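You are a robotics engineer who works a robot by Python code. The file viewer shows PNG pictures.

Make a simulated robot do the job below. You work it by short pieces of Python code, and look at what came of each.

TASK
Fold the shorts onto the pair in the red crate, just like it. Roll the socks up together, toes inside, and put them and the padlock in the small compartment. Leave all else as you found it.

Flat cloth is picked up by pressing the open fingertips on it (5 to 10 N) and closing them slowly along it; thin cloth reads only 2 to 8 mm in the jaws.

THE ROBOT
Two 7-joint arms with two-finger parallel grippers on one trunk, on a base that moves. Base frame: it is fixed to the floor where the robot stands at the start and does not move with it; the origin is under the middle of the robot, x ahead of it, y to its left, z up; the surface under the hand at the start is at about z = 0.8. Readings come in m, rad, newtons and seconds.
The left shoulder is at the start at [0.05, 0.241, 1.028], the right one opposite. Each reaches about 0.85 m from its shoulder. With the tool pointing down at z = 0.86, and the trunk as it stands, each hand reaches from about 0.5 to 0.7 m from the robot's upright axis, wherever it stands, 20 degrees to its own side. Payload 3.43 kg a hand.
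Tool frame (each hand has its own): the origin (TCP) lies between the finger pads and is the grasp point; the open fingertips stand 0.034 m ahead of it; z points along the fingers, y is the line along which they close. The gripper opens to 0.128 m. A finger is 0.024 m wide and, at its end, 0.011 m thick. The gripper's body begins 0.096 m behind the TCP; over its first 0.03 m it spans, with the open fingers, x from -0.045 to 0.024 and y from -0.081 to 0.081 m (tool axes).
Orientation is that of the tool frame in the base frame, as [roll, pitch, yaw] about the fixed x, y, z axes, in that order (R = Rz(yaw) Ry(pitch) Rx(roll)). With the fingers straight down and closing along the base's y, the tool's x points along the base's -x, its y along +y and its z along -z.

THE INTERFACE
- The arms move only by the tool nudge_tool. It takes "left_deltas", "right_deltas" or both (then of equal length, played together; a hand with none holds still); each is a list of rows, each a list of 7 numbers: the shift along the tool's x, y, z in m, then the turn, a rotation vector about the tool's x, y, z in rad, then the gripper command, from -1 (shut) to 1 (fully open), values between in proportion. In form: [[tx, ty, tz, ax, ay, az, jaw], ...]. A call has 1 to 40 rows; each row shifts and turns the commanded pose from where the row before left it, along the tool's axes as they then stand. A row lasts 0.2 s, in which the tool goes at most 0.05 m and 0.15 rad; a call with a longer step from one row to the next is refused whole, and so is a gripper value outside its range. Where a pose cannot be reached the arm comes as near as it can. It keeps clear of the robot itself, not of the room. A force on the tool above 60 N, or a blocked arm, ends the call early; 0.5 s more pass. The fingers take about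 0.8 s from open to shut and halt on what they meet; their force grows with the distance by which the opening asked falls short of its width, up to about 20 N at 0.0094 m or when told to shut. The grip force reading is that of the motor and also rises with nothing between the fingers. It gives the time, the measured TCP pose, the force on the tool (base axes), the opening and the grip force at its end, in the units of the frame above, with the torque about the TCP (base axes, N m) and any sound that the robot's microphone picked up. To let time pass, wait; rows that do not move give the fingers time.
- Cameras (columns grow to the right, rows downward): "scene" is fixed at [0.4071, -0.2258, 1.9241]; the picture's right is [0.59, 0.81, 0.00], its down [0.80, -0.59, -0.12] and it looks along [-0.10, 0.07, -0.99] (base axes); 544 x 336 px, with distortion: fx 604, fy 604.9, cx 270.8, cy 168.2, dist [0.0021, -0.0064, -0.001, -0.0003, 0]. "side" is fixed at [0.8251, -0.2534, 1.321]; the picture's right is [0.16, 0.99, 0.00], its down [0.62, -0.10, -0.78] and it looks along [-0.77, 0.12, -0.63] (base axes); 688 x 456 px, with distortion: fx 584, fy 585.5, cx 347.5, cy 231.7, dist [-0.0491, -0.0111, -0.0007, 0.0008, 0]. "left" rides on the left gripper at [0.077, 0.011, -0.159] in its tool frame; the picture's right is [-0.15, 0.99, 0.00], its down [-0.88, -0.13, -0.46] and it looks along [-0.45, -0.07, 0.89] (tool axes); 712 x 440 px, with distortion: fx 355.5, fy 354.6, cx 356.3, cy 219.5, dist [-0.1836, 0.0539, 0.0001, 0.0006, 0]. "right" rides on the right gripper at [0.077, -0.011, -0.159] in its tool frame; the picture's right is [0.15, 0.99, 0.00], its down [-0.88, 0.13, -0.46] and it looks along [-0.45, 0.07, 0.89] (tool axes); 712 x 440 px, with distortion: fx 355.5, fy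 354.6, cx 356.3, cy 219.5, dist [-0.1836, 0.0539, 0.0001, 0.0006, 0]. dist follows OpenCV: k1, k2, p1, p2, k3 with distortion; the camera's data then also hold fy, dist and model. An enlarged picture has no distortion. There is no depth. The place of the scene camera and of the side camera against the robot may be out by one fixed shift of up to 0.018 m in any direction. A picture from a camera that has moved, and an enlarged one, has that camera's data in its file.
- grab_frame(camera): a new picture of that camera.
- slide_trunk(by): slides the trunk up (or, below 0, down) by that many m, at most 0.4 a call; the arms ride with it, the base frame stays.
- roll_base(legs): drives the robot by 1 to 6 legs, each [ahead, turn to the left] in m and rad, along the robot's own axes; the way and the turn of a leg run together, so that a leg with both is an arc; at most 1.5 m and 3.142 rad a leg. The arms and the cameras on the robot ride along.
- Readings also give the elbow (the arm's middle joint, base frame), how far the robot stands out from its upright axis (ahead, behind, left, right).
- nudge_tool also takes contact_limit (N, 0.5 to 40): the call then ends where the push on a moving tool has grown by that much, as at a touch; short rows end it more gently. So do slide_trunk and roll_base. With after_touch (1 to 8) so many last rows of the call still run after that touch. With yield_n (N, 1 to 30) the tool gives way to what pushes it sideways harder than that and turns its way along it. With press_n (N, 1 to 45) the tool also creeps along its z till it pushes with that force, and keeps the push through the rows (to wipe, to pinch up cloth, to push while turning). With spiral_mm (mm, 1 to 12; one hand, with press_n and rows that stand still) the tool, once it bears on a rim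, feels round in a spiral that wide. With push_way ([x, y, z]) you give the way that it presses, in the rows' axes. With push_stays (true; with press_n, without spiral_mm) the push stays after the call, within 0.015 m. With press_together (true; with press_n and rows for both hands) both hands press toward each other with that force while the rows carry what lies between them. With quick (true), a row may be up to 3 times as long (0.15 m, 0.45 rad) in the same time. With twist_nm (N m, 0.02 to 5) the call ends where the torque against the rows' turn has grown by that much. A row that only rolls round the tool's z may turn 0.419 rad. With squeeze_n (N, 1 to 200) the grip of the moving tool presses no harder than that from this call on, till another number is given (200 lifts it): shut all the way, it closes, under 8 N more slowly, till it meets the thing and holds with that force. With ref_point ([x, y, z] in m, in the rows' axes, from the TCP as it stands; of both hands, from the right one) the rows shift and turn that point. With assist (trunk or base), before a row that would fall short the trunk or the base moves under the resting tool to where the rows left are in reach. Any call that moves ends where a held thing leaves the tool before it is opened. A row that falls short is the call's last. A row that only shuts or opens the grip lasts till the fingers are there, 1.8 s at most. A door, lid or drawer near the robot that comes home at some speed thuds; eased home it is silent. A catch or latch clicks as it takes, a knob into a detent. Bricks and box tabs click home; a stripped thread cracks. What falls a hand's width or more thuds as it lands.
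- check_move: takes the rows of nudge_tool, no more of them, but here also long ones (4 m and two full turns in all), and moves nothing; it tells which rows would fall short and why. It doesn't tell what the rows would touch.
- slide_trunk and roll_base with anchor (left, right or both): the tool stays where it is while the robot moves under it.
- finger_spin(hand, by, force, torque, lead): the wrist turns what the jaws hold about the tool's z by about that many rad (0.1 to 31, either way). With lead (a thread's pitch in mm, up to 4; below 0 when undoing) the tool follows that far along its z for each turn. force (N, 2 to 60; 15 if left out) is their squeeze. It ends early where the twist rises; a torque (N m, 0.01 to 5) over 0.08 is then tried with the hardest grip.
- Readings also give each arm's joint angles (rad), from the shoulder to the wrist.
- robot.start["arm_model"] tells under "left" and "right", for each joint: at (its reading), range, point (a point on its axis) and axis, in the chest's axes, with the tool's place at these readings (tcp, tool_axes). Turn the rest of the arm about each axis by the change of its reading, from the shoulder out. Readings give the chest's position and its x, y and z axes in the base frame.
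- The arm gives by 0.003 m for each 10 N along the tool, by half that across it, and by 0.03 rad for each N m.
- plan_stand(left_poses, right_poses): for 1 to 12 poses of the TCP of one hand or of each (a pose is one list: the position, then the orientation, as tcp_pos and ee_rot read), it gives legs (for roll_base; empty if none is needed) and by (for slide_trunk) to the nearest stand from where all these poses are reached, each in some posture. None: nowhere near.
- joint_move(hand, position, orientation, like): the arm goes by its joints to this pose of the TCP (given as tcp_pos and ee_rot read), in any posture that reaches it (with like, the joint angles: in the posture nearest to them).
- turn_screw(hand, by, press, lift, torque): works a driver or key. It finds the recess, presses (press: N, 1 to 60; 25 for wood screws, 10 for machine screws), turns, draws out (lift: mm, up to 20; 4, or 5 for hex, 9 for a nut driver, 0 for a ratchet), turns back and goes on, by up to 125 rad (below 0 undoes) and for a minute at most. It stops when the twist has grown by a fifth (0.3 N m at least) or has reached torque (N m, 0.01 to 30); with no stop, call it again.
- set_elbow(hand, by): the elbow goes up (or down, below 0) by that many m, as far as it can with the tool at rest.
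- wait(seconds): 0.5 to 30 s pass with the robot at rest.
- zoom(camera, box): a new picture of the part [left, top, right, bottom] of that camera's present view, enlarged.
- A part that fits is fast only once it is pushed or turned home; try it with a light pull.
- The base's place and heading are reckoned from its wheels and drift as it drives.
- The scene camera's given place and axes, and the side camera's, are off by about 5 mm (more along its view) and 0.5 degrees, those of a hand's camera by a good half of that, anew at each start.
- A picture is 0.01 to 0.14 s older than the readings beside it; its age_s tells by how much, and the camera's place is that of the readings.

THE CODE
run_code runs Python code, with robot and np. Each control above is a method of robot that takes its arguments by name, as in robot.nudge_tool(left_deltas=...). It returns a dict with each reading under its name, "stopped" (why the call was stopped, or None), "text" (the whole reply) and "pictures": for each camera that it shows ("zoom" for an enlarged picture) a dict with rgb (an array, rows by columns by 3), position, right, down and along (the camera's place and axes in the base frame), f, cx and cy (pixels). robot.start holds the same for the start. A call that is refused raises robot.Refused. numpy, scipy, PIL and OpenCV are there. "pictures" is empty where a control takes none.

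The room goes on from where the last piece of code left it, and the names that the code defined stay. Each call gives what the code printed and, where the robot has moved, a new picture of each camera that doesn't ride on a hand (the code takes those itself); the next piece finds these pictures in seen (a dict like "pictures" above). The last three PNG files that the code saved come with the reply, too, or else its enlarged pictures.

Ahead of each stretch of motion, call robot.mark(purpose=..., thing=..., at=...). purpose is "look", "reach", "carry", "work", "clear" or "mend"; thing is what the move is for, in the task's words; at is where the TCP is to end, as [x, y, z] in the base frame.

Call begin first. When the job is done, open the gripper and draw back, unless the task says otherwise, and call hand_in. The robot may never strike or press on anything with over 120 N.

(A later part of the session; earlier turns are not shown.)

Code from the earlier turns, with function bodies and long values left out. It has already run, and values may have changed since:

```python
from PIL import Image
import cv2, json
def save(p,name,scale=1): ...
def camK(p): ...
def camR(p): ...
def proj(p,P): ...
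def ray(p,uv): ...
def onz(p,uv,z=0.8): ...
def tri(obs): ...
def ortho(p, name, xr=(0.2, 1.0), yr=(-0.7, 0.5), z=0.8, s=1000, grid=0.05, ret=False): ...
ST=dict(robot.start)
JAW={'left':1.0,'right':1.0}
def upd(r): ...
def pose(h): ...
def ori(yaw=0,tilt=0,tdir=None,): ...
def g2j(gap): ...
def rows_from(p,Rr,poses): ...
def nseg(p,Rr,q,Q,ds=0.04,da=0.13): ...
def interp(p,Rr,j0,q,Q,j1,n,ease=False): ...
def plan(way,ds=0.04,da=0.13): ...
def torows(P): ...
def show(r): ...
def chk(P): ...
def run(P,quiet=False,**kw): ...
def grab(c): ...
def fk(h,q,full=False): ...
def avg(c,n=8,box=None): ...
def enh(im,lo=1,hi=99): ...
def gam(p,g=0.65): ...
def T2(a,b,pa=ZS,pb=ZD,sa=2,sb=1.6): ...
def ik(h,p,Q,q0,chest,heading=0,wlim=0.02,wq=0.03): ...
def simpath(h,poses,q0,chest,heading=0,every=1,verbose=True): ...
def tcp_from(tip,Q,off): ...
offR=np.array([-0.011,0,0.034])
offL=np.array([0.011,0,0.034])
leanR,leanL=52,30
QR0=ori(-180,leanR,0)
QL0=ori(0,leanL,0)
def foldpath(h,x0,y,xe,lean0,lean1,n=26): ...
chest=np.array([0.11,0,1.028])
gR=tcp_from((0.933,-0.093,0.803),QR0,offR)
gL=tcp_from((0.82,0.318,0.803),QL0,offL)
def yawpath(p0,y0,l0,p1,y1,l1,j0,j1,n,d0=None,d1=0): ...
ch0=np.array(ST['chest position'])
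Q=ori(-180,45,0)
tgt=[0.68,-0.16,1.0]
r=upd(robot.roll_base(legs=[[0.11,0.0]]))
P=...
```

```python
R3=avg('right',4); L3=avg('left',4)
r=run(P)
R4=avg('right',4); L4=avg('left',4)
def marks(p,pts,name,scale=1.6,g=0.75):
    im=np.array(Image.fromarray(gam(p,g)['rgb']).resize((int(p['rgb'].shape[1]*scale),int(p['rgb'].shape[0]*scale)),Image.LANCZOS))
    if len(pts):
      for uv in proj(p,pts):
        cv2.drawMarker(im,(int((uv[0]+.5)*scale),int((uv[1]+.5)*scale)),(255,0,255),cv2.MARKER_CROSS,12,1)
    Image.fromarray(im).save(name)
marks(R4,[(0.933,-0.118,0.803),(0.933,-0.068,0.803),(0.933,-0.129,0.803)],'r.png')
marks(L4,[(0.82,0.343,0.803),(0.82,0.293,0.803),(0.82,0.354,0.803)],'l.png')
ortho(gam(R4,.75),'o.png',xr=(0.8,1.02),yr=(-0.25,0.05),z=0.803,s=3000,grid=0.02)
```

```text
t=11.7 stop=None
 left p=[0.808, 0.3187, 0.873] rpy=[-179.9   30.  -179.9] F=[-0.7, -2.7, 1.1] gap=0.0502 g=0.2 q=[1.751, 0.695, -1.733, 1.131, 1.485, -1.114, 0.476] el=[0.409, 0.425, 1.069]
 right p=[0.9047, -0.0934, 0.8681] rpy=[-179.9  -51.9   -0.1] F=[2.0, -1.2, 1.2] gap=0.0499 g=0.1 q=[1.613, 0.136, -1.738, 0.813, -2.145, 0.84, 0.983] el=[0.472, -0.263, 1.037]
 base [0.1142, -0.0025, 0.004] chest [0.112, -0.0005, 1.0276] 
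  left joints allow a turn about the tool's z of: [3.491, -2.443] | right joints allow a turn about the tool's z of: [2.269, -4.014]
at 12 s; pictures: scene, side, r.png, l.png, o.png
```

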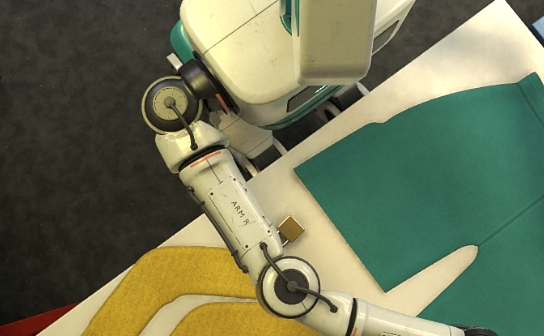

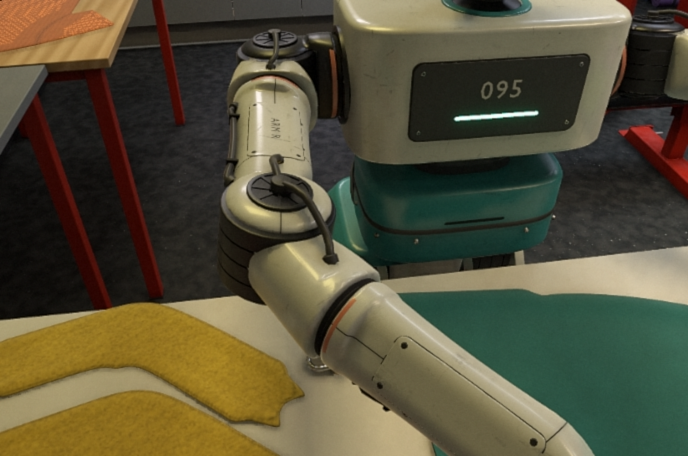

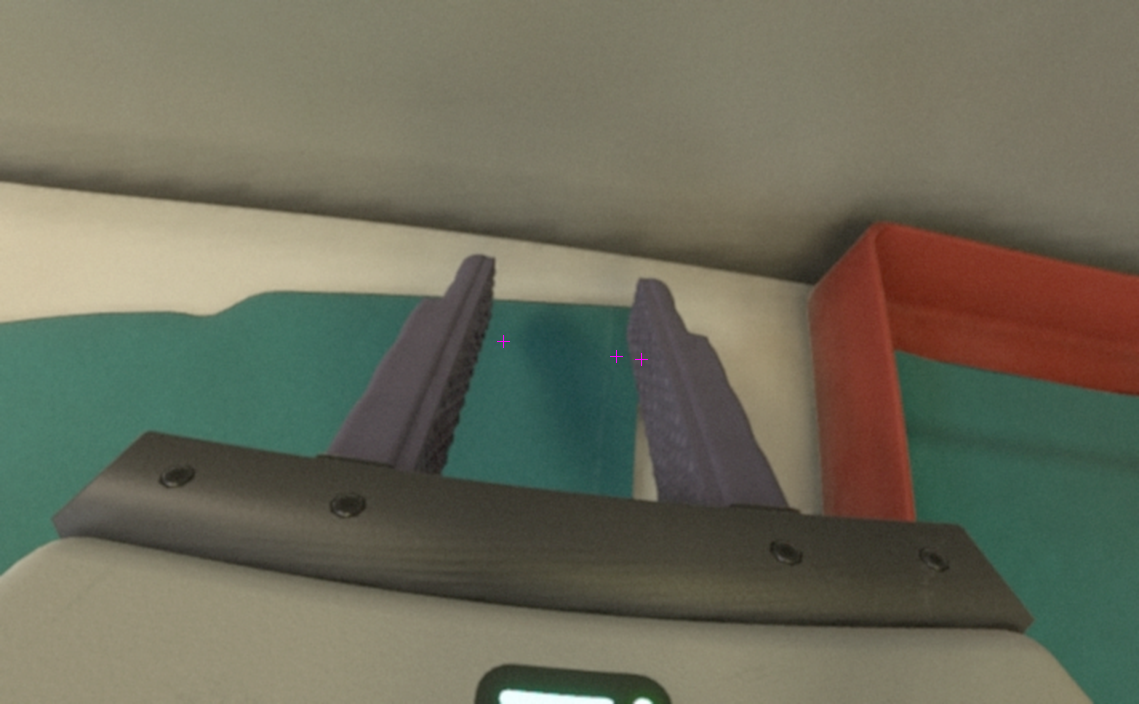

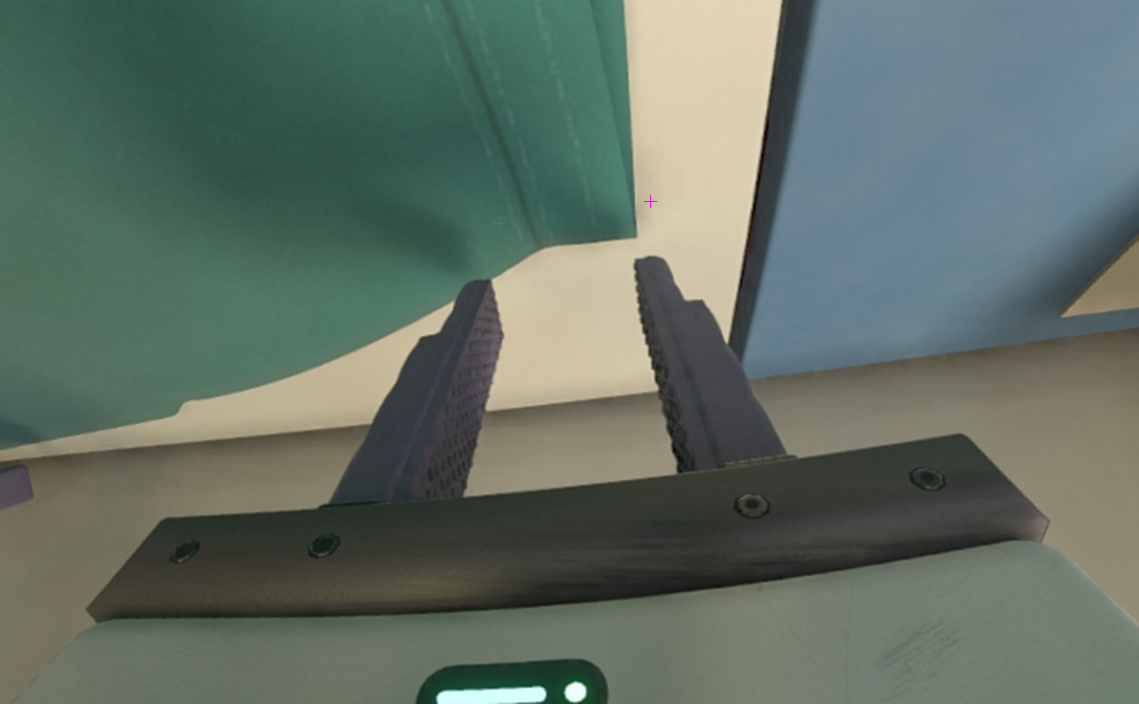

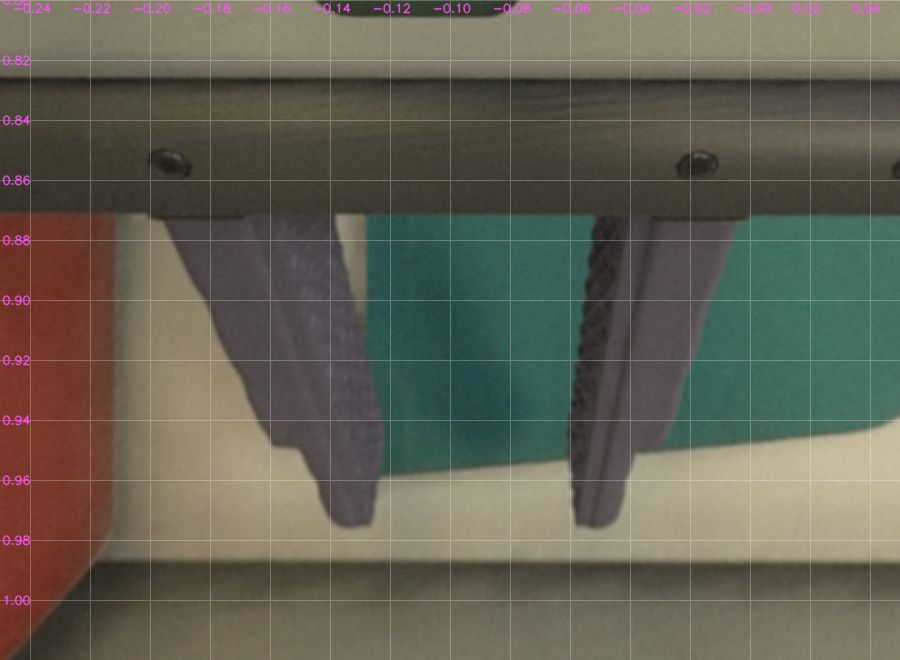

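```python
print(onz(L4,[(636/1.6,237/1.6),(545/1.6,246/1.6)],0.806))
gR=tcp_from((0.939,-0.093,0.803),QR0,offR); gL=tcp_from((0.824,0.314,0.803),QL0,offL)
P=plan({'left':[(gL+[0,0,0.007],QL0,None)],'right':[(gR+[0,0,0.007],QR0,None)]},ds=0.015)
c=chk(P)
def downway(h): return pose(h)[1].inv().apply([0,0,-1.]).tolist()
def press(h,n=8,rows=2):
    r=upd(robot.nudge_tool(**{h+'_deltas':[[0,0,0,0,0,0,JAW[h]]]*rows},press_n=n,push_way=downway(h),push_stays=True)); show(r); return r
if 'every row' in c['text']:
    r=run(P)
    r=press('right')
    print('tip',pose('right')[0]+pose('right')[1].apply(offR))
    R5=avg('right',3); marks(R5,[],'r.png')
```

```text
[[0.8364 0.3473 0.806 ]
 [0.8342 0.3093 0.806 ]]
check: every row is in reach
t=12.8 stop=None
 left p=[0.8163, 0.3135, 0.845] rpy=[-179.9   30.  -179.9] F=[0.1, -1.2, 1.1] gap=0.0502 g=0.1 q=[1.695, 0.665, -1.735, 1.093, 1.464, -1.065, 0.482] el=[0.416, 0.417, 1.056]
 right p=[0.919, -0.0928, 0.8394] rpy=[-179.9  -51.9   -0.1] F=[2.3, -1.6, 1.5] gap=0.0499 g=0.1 q=[1.548, 0.061, -1.735, 0.644, -2.129, 0.761, 0.915] el=[0.473, -0.24, 1.018]
 base [0.1142, -0.0025, 0.004] chest [0.1122, -0.0004, 1.0276] 
  left joints allow a turn about the tool's z of: [3.491, -2.443] | right joints allow a turn about the tool's z of: [2.269, -4.014]
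t=13.5 stop=None
 left p=[0.8164, 0.3135, 0.8453] rpy=[-180.    30.  -179.9] F=[0.3, -1.2, 1.0] gap=0.0502 g=0.0 q=[1.696, 0.665, -1.735, 1.094, 1.464, -1.065, 0.483] el=[0.416, 0.417, 1.056]
 right p=[0.9193, -0.0934, 0.8357] rpy=[180.  -51.9  -0.1] F=[2.0, -1.5, 2.2] gap=0.0499 g=0.1 q=[1.543, 0.059, -1.737, 0.641, -2.135, 0.754, 0.918] el=[0.473, -0.239, 1.016]
 base [0.1142, -0.0024, 0.004] chest [0.1122, -0.0004, 1.0276] 
  right joints allow a turn about the tool's z of: [2.269, -4.014]
tip [ 0.9393 -0.0934  0.8061]
at 13 s; pictures: scene, side, r.png
```

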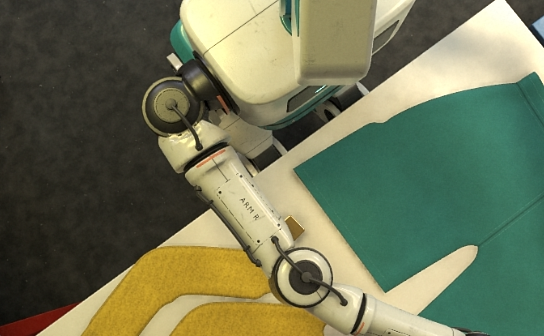

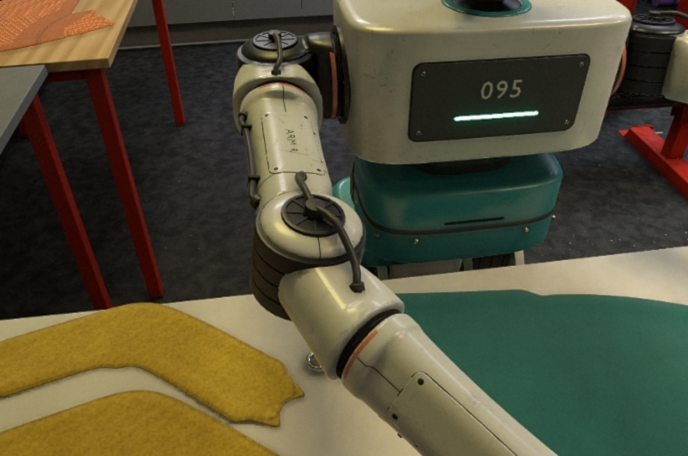

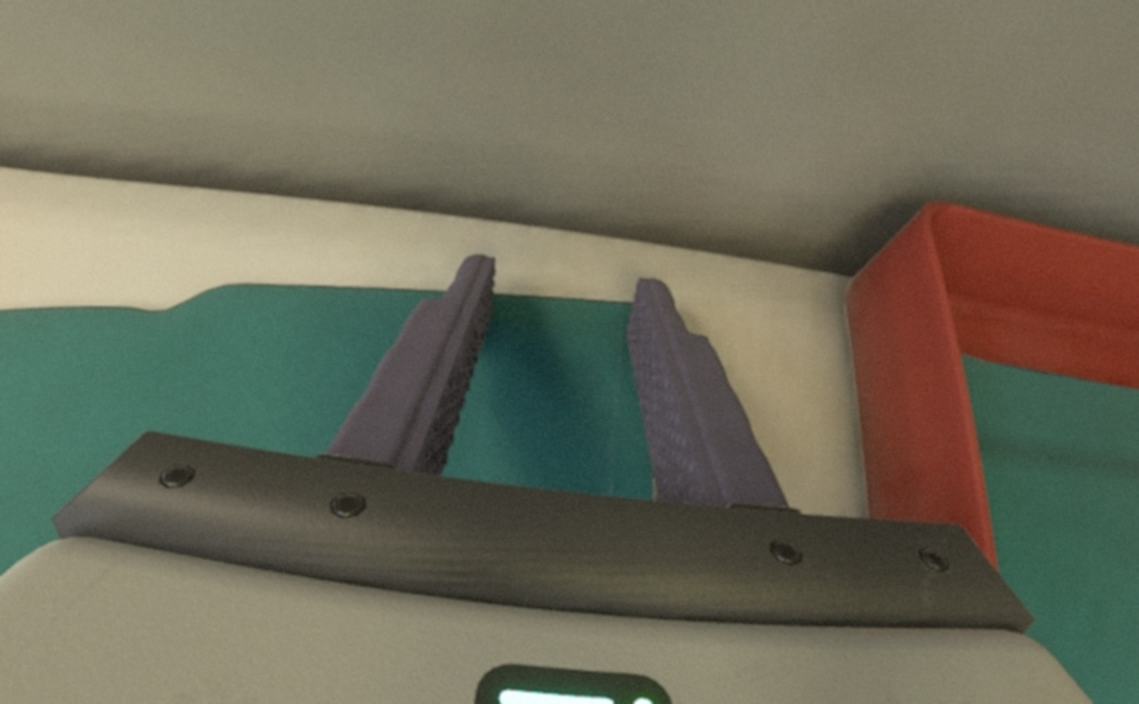

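```python
r=press('right',8,7)
print('tip',pose('right')[0]+pose('right')[1].apply(offR))
R5=avg('right',3); marks(R5,[],'r.png')
```

```text
t=15.0 stop=None
 left p=[0.8159, 0.3136, 0.8457] rpy=[-179.9   30.1 -179.9] F=[0.3, -1.1, 0.8] gap=0.0502 g=0.1 q=[1.695, 0.665, -1.735, 1.094, 1.464, -1.065, 0.483] el=[0.416, 0.417, 1.056]
 right p=[0.919, -0.093, 0.8327] rpy=[179.7 -52.4   0.2] F=[1.7, -1.8, 8.4] gap=0.0497 g=0.1 q=[1.536, 0.059, -1.744, 0.644, -2.152, 0.745, 0.935] el=[0.473, -0.239, 1.013]
 base [0.1142, -0.0025, 0.004] chest [0.1116, -0.0003, 1.0276] 
  right joints allow a turn about the tool's z of: [2.269, -4.014]
tip [ 0.9392 -0.0931  0.8032]
at 15 s; pictures: scene, side, r.png
```

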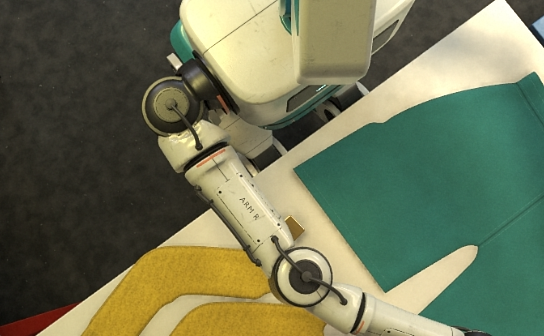

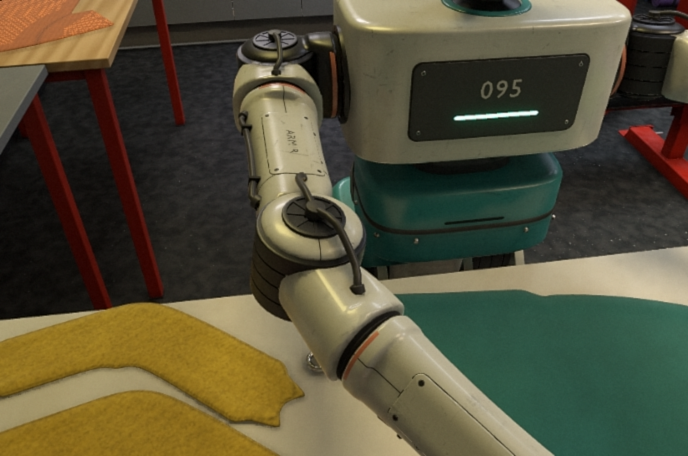

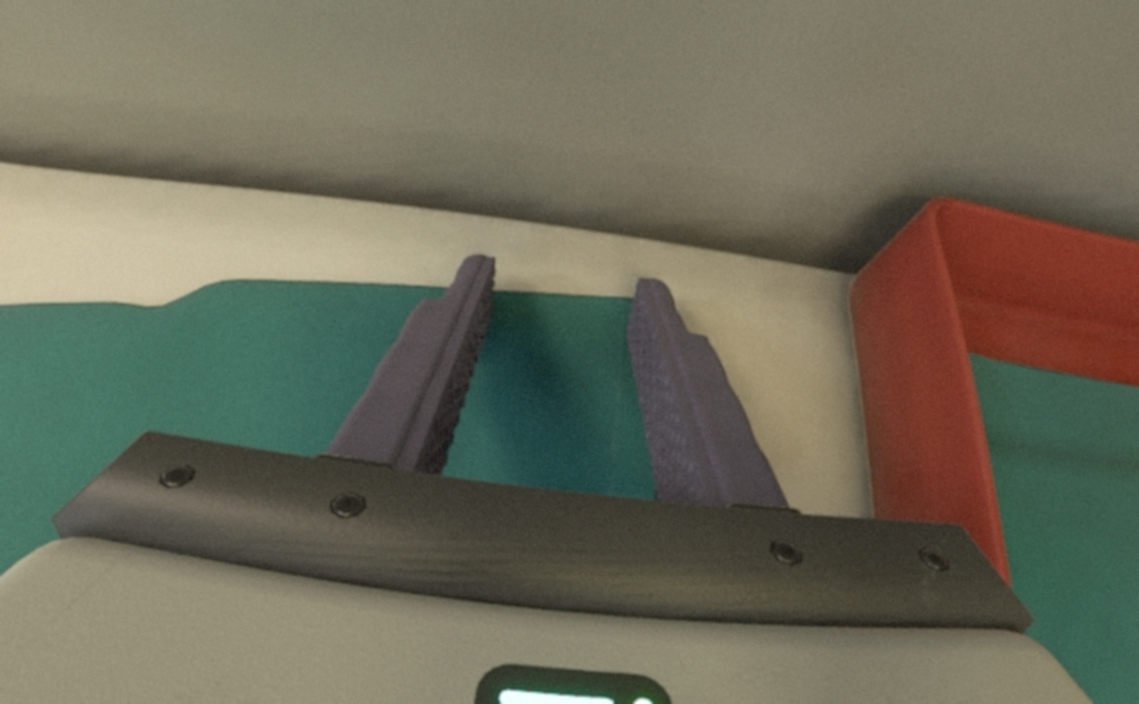

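```python
def pinch(h,g0,shift,n=9,force=8,pre=0,gend=0.005,lag=1):
    """close from g0 while the TCP goes by `shift` (base axes), pressing down"""
    Rr=pose(h)[1]; t=Rr.inv().apply(np.array(shift,float))/n
    gaps=list(np.linspace(g0,gend,n+1)[1:])+[0]*3
    sh=[np.zeros(3)]*lag+[t]*n+[np.zeros(3)]*(3-lag)
    rows=[[0,0,0,0,0,0,g2j(g0)]]*pre+[[*map(float,s),0,0,0,g2j(g)] for s,g in zip(sh,gaps)]
    r=upd(robot.nudge_tool(**{h+'_deltas':rows},press_n=force,push_way=downway(h))); JAW[h]=-1; show(r); return r
robot.mark(purpose='reach',thing='the shorts (pinch the far hem corner)',at=[0.919,-0.072,0.833])
r=pinch('right',0.05,[0,0.021,0])
R6=avg('right',3); marks(R6,[],'r.png')
save(gam(avg('right',3,[270,120,450,310])),'z.png',1.5)
```

```text
t=18.0 stop=None
 left p=[0.8159, 0.3135, 0.8458] rpy=[-179.9   30.1 -179.9] F=[0.3, -1.0, 0.8] gap=0.0502 g=0.0 q=[1.696, 0.665, -1.735, 1.094, 1.464, -1.065, 0.483] el=[0.416, 0.417, 1.056]
 right p=[0.9199, -0.0731, 0.8327] rpy=[179.5 -52.4   0.3] F=[1.7, -3.0, 8.1] gap=0.0058 g=2.8 q=[1.527, -0.017, -1.737, 0.553, -2.14, 0.747, 0.913] el=[0.472, -0.216, 1.011]
 base [0.1142, -0.0025, 0.004] chest [0.1116, -0.0004, 1.0276] 
  right joints allow a turn about the tool's z of: [2.269, -4.014]
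at 18 s; pictures: scene, side, r.png, z.png
```

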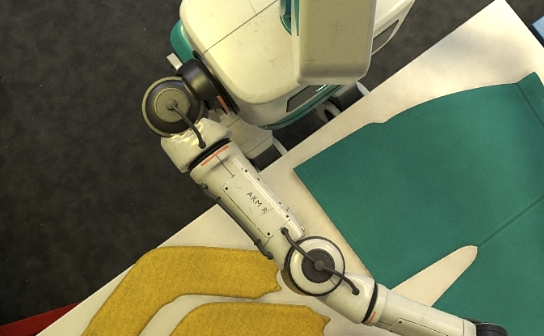

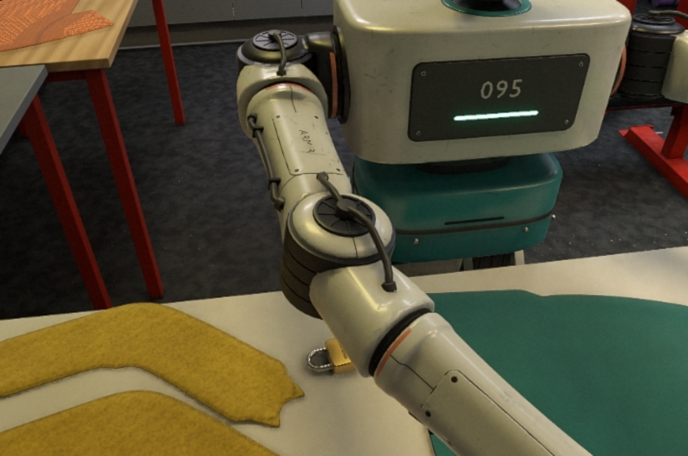

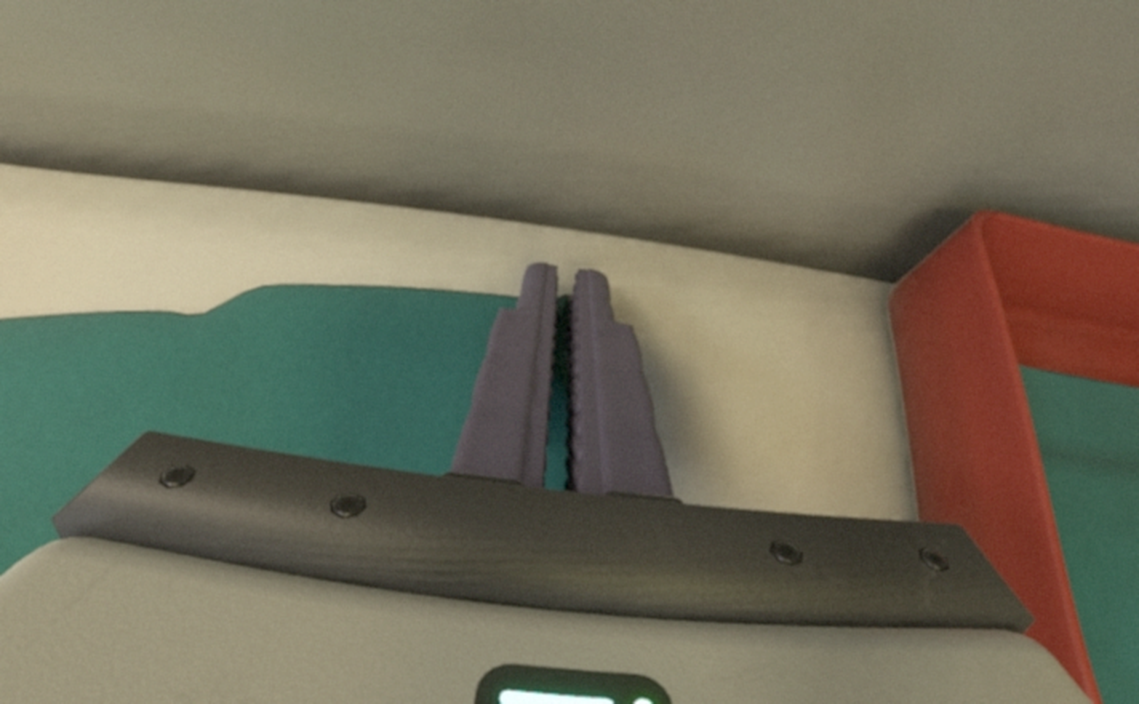

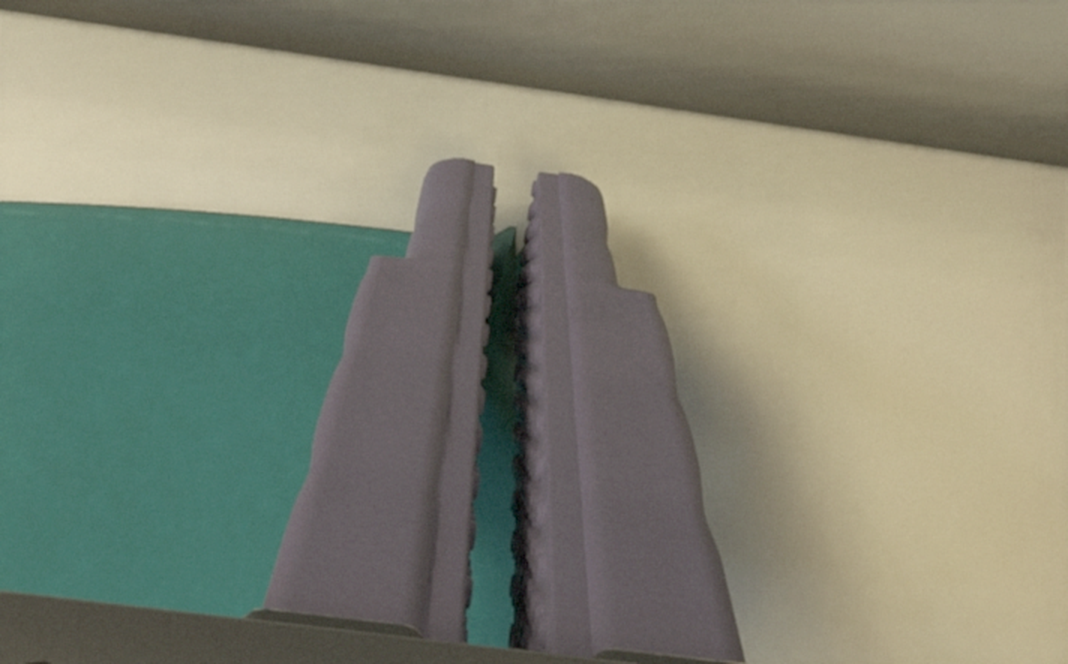

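```python
robot.mark(purpose='reach',thing='the shorts (pinch the far waist corner)',at=[0.816,0.293,0.838])
r=pinch('left',0.05,[0,-0.021,0],pre=9)
print('tip',pose('left')[0]+pose('left')[1].apply(offL))
L6=avg('left',3); marks(L6,[],'l.png')
R6=avg('right',3); marks(R6,[],'r.png')
save(gam(avg('left',3,[270,120,450,310])),'z.png',1.5)
```

```text
t=23.0 stop=None
 left p=[0.816, 0.2936, 0.8379] rpy=[179.8  30.6 180. ] F=[0.2, 2.1, 8.4] gap=0.0106 g=18.9 q=[1.679, 0.641, -1.733, 1.122, 1.421, -1.054, 0.548] el=[0.421, 0.411, 1.052]
 right p=[0.9192, -0.0728, 0.8326] rpy=[179.8 -52.6   0. ] F=[2.0, -2.5, 7.7] gap=0.0056 g=2.2 q=[1.527, -0.014, -1.74, 0.562, -2.147, 0.744, 0.927] el=[0.472, -0.217, 1.011]
 base [0.1142, -0.0025, 0.004] chest [0.111, -0.0005, 1.0276] 
  left joints allow a turn about the tool's z of: [3.491, -2.443]
tip [0.8238 0.2937 0.803 ]
at 23 s; pictures: scene, side, l.png, r.png, z.png
```

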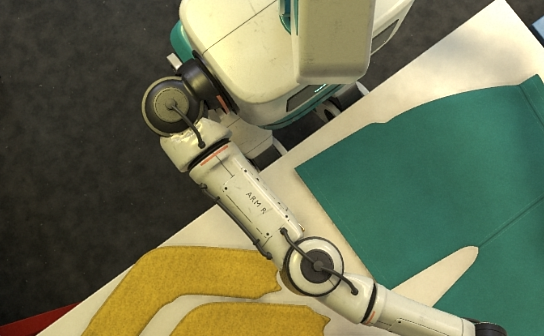

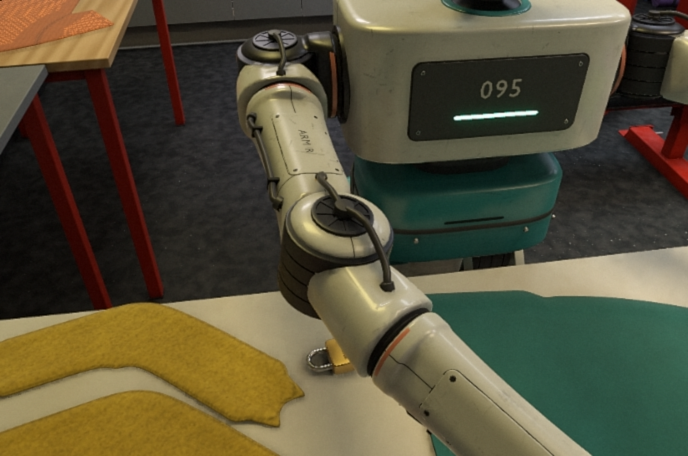

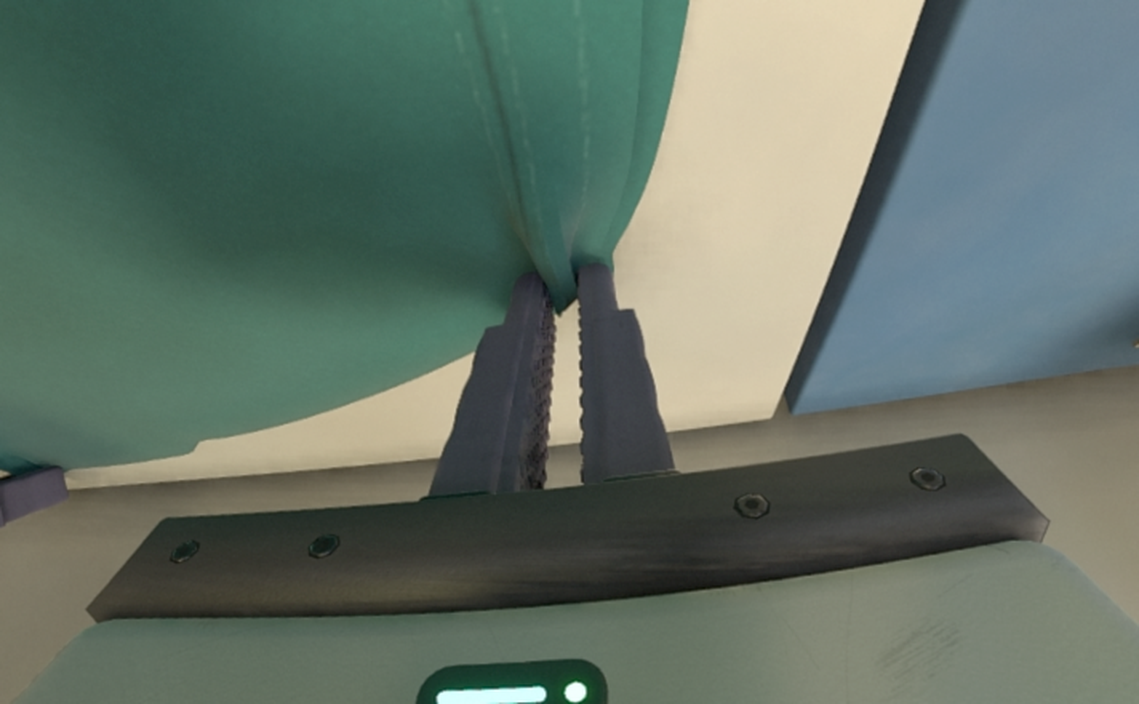

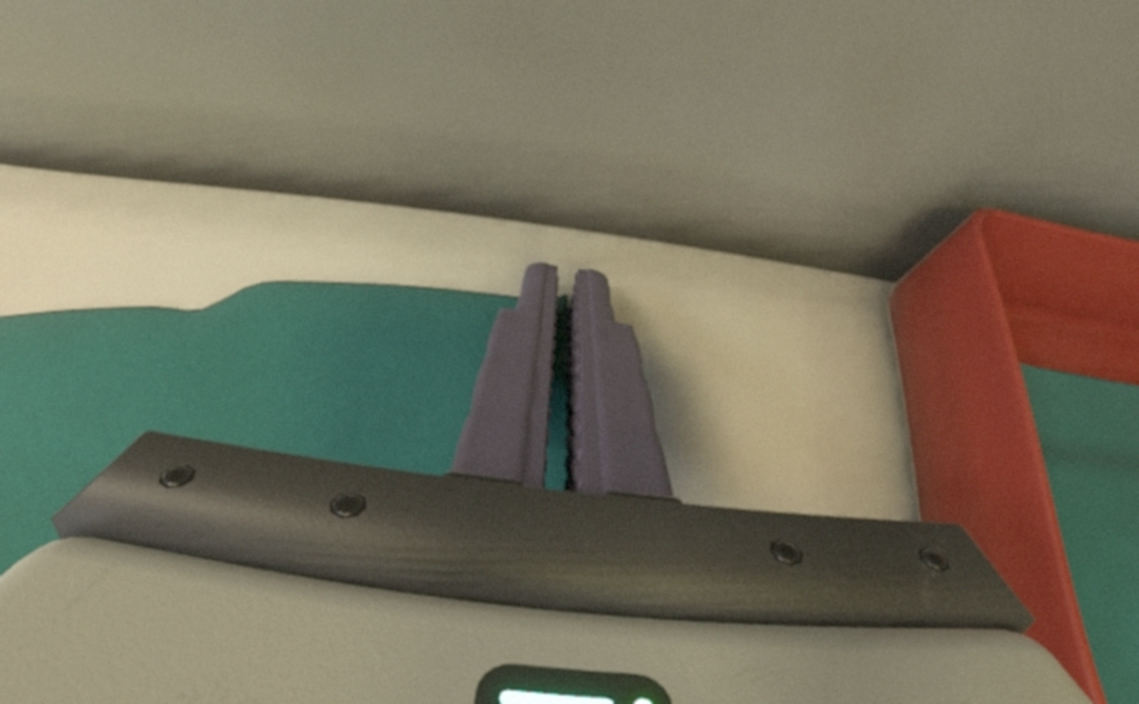

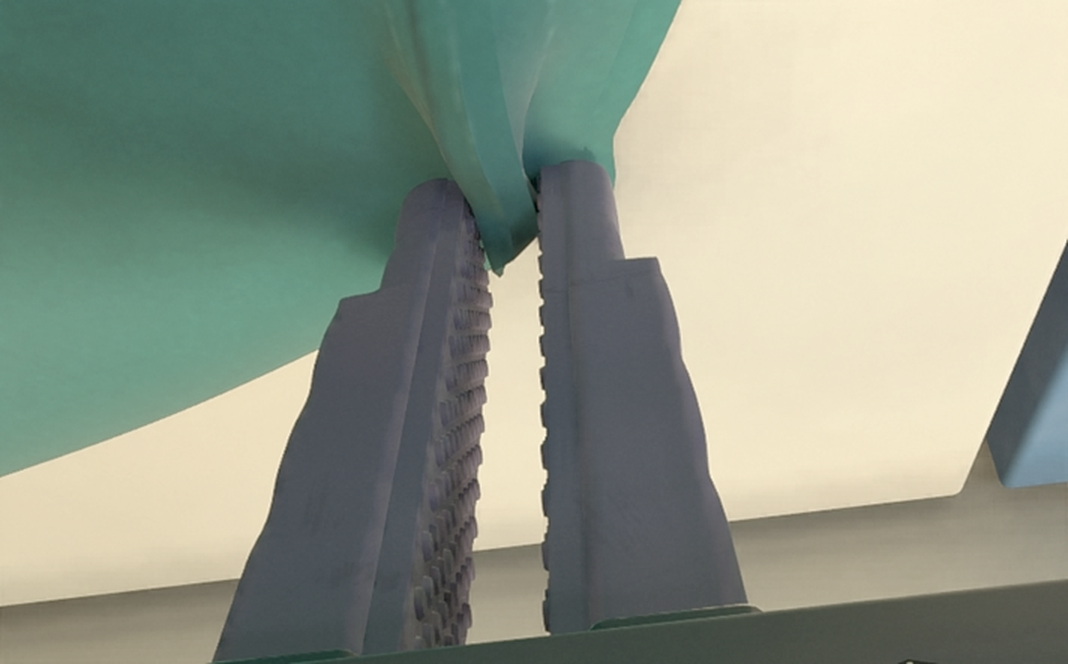

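```python
r=upd(robot.nudge_tool(right_deltas=[[0,0,0,0,0,0,-1]])); show(r)
save(gam(avg('right',3,[270,120,450,310])),'z.png',1.5)
```

```text
t=23.3 stop=None
 left p=[0.816, 0.2936, 0.8379] rpy=[179.8  30.6 180. ] F=[0.2, 2.0, 8.4] gap=0.0106 g=18.7 q=[1.679, 0.641, -1.733, 1.122, 1.421, -1.054, 0.548] el=[0.421, 0.411, 1.052]
 right p=[0.9193, -0.0729, 0.8326] rpy=[179.8 -52.6   0. ] F=[2.0, -2.4, 7.9] gap=0.0056 g=1.8 q=[1.527, -0.014, -1.74, 0.562, -2.147, 0.744, 0.927] el=[0.472, -0.217, 1.011]
 base [0.1142, -0.0025, 0.004] chest [0.111, -0.0005, 1.0276] 
  right joints allow a turn about the tool's z of: [2.269, -4.014]
at 23 s; pictures: scene, side, z.png
```

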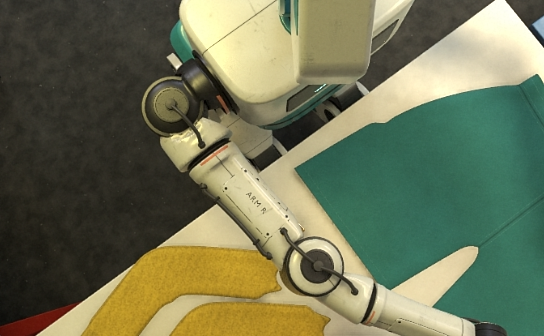

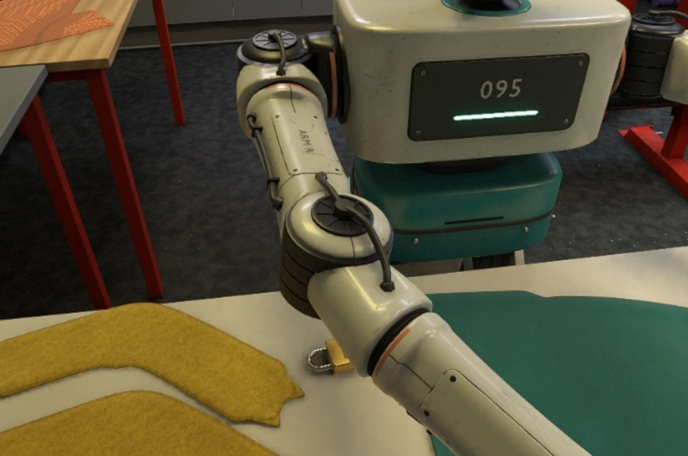

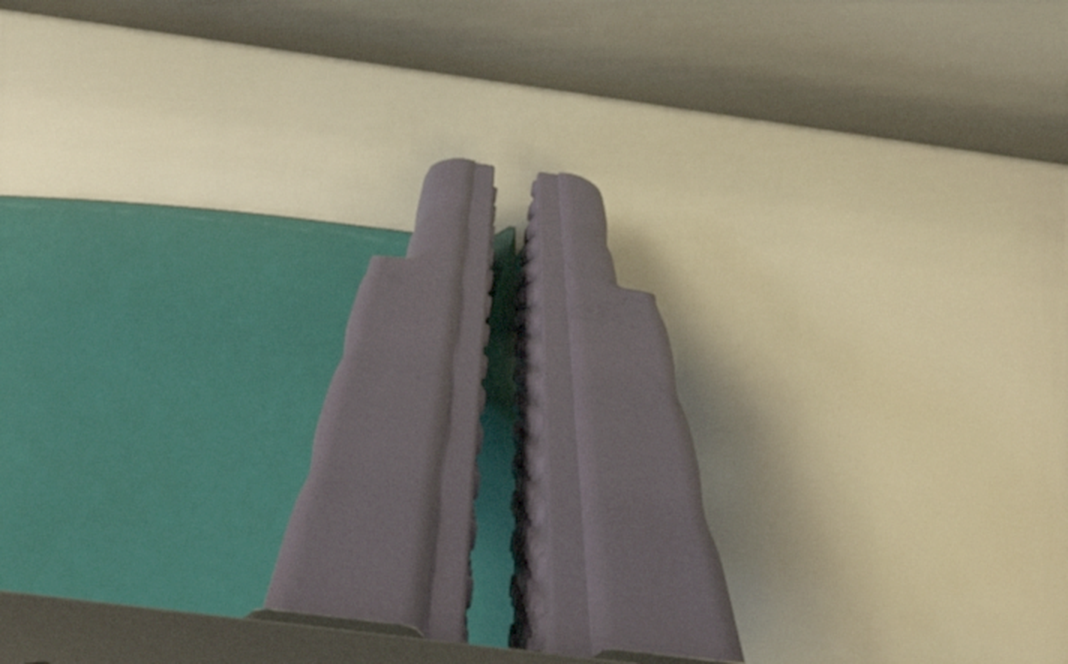

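```python
r=upd(robot.nudge_tool(right_deltas=[[0,0,0,0,0,0,-1]]*2,squeeze_n=20)); show(r)
save(gam(avg('right',3,[270,120,450,310])),'z.png',1.5)
```

```text
t=23.8 stop=None
 left p=[0.816, 0.2936, 0.8379] rpy=[179.8  30.6 180. ] F=[0.1, 2.0, 8.2] gap=0.0106 g=19.0 q=[1.679, 0.641, -1.733, 1.121, 1.421, -1.054, 0.548] el=[0.421, 0.411, 1.052]
 right p=[0.9193, -0.0729, 0.8326] rpy=[179.8 -52.6   0. ] F=[1.9, -2.4, 7.8] gap=0.0056 g=2.2 q=[1.527, -0.014, -1.74, 0.562, -2.147, 0.744, 0.927] el=[0.472, -0.217, 1.011]
 base [0.1142, -0.0025, 0.004] chest [0.111, -0.0005, 1.0276] 
  right joints allow a turn about the tool's z of: [2.269, -4.014]
at 24 s; pictures: scene, side, z.png
```

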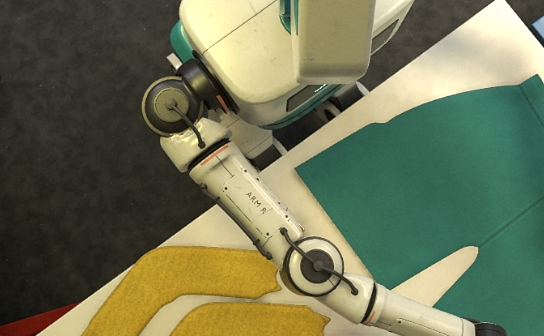

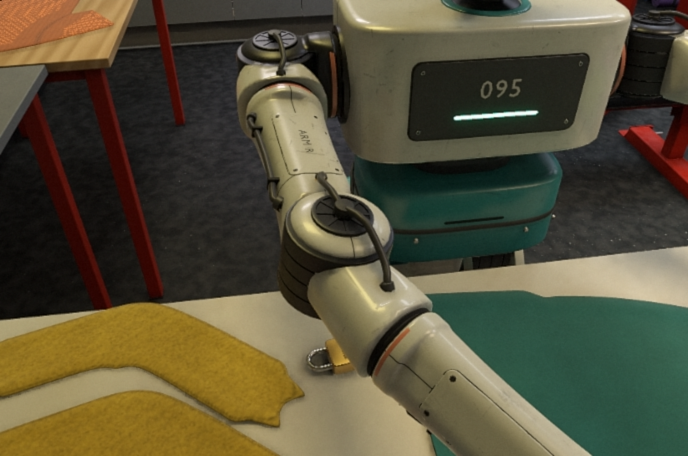

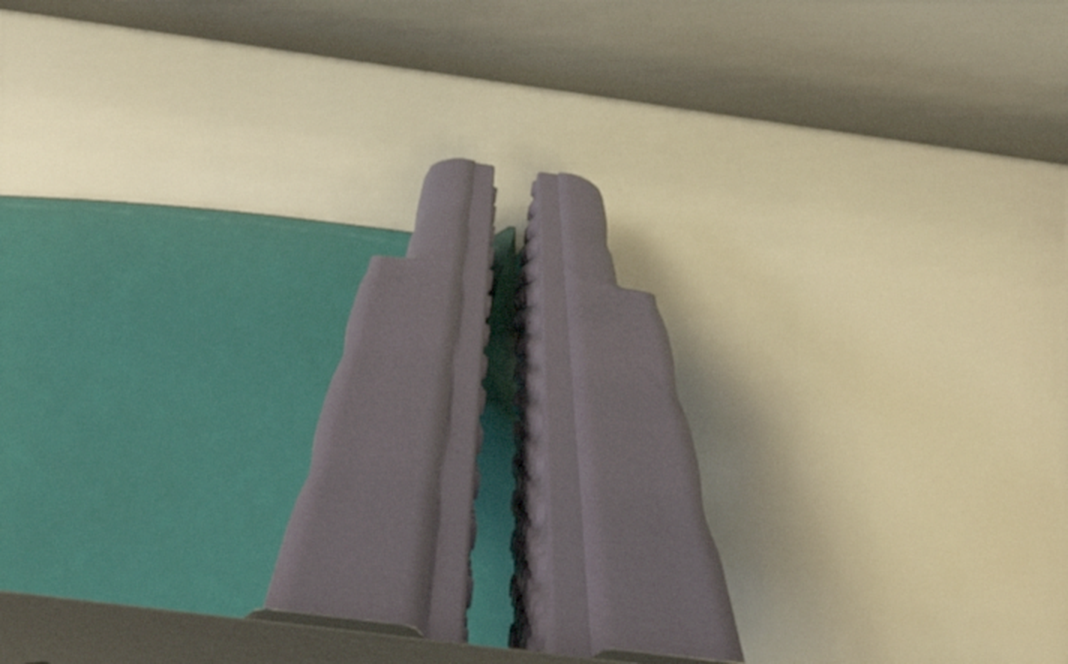

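```python
robot.mark(purpose='mend',thing='the shorts (firm up the grip on the hem corner)',at=[0.919,-0.073,0.833])
r=upd(robot.nudge_tool(right_deltas=[[0,0,0,0,0,0,g2j(0.013)],[0,0,0,0,0,0,-1],[0,0,0,0,0,0,-1]],squeeze_n=200)); show(r)
save(gam(avg('right',3,[270,120,450,310])),'z.png',1.5)
```

```text
t=31.1 stop=None
 left p=[0.8161, 0.2937, 0.8379] rpy=[179.8  30.6 180. ] F=[-0.2, 1.6, 8.6] gap=0.0106 g=18.8 q=[1.679, 0.641, -1.733, 1.122, 1.421, -1.056, 0.548] el=[0.421, 0.411, 1.053]
 right p=[0.9207, -0.0721, 0.8331] rpy=[179.5 -52.5   0.2] F=[0.6, -1.5, 3.0] gap=0.0047 g=4.7 q=[1.525, -0.026, -1.735, 0.538, -2.138, 0.742, 0.908] el=[0.472, -0.213, 1.01]
 base [0.1142, -0.0025, 0.004] chest [0.1113, -0.0004, 1.0276] 
  right joints allow a turn about the tool's z of: [2.269, -3.84]
at 31 s; pictures: scene, side, z.png
```

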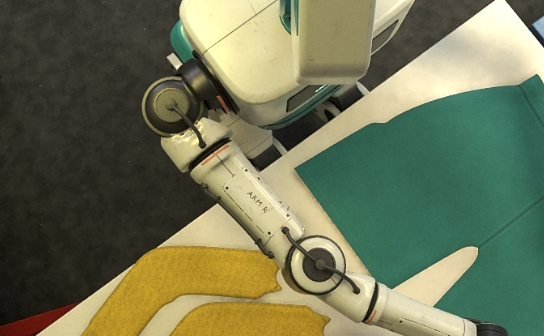

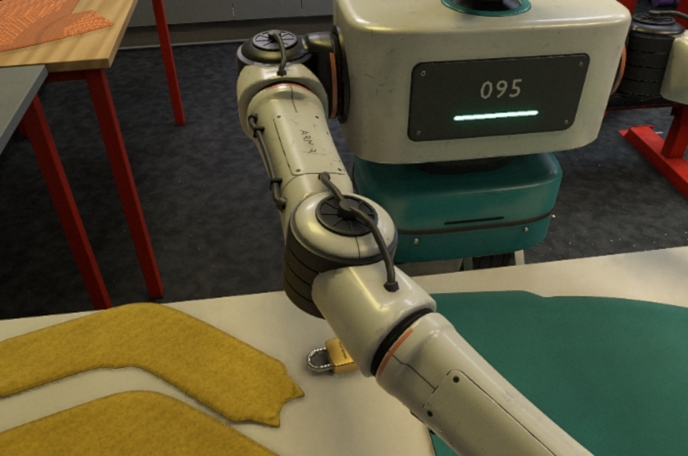

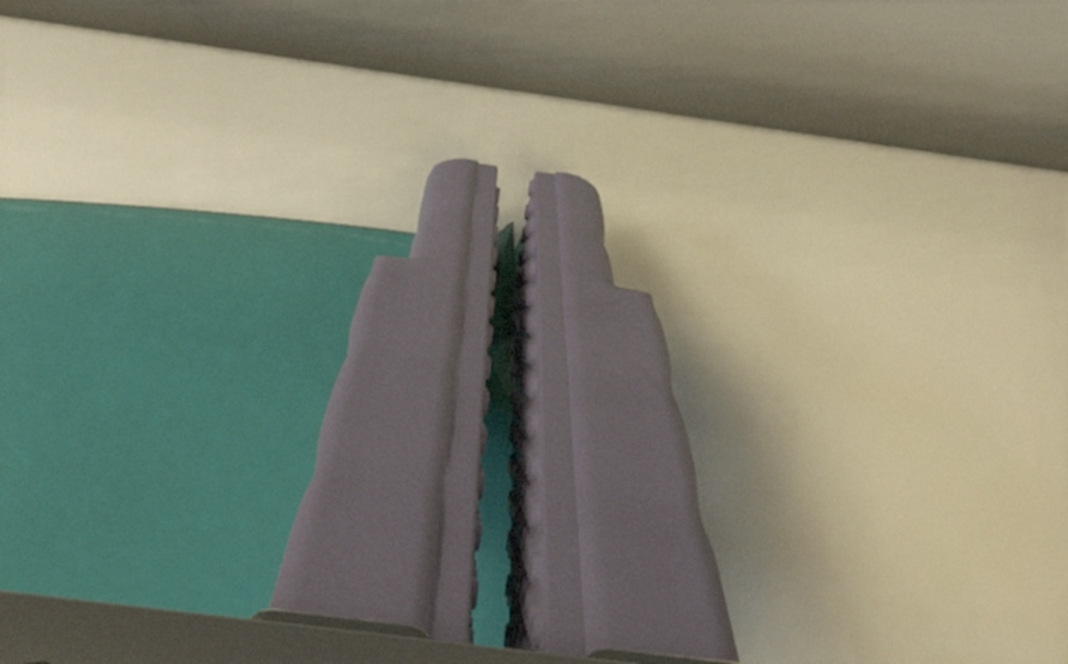

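```python
XC=0.638
FR=foldpath('right',0.941,-0.072,0.348,leanR,-22,n=30); FL=foldpath('left',0.824,0.293,0.464,leanL,-15,n=30)
c=chk({'left':FL,'right':FR})
robot.mark(purpose='work',thing='the shorts (fold far leg over near leg)',at=FR[-1][0].round(3).tolist())
r=run({'left':FL[:8],'right':FR[:8]})
marks(avg('left',2),[],'l.png',1.3);marks(avg('right',2),[],'r.png',1.3)
```

```text
check: every row is in reach
t=33.9 stop=None
 left p=[0.7283, 0.2895, 0.9506] rpy=[175.6  17.2 164.9] F=[1.4, -1.5, -1.2] gap=0.0104 g=17.9 q=[1.922, 0.703, -1.674, 1.248, 1.627, -1.506, 0.288] el=[0.396, 0.427, 1.111]
 right p=[0.7728, -0.0712, 1.0121] rpy=[171.  -31.6  17.3] F=[1.6, 0.2, -0.9] gap=0.0045 g=5.0 q=[1.93, 0.218, -1.562, 1.086, -1.735, 1.438, 0.623] el=[0.45, -0.289, 1.135]
 base [0.1142, -0.0024, 0.004] chest [0.1124, -0.0003, 1.027] 
  left joints allow a turn about the tool's z of: [3.142, -2.618] | right joints allow a turn about the tool's z of: [2.443, -3.491]
at 35 s; pictures: scene, side, l.png, r.png
```

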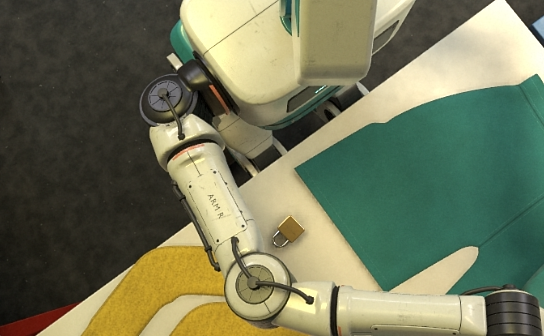

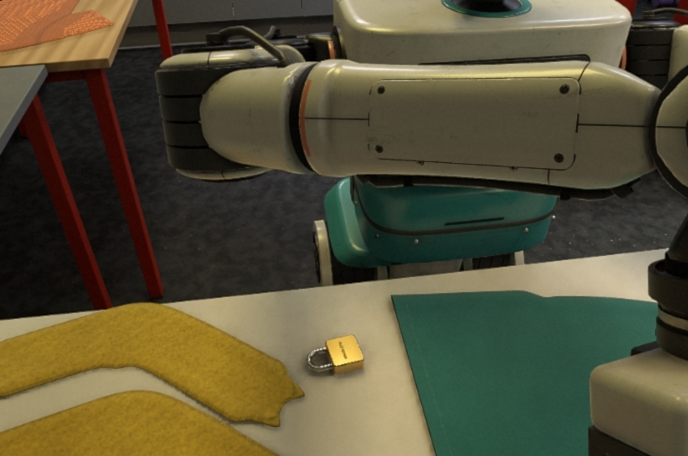

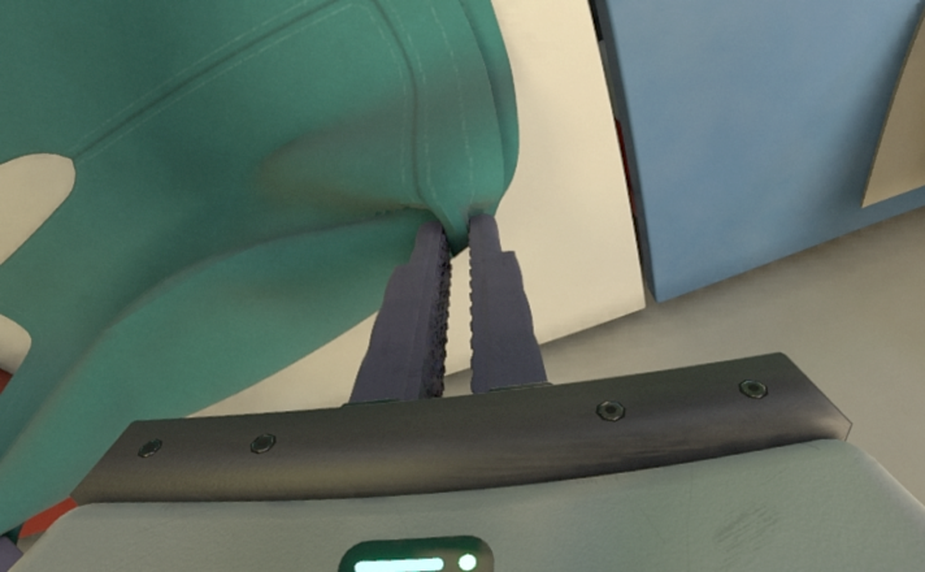

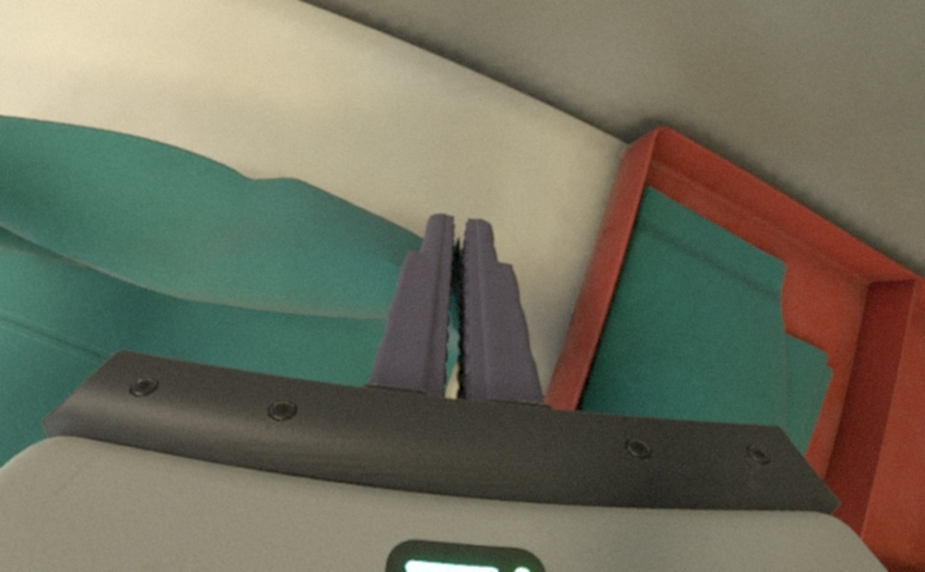

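```python
r=run({'left':FL[8:22],'right':FR[8:22]})
marks(avg('left',2),[],'l.png',1.3);marks(avg('right',2),[],'r.png',1.3)
```

```text
Traceback (most recent call last):
  File "code24", line 2, in <module>
    r=run({'left':FL[8:22],'right':FR[8:22]})
  File "code3", line 57, in run
    r=upd(robot.nudge_tool(**torows(P),**kw))
          ~~~~~~~~~~~~~~~~^^^^^^^^^^^^^^^^^^
Refused: row 1 steps farther than a row can; nothing moved
at 35 s; pictures: scene, side
```

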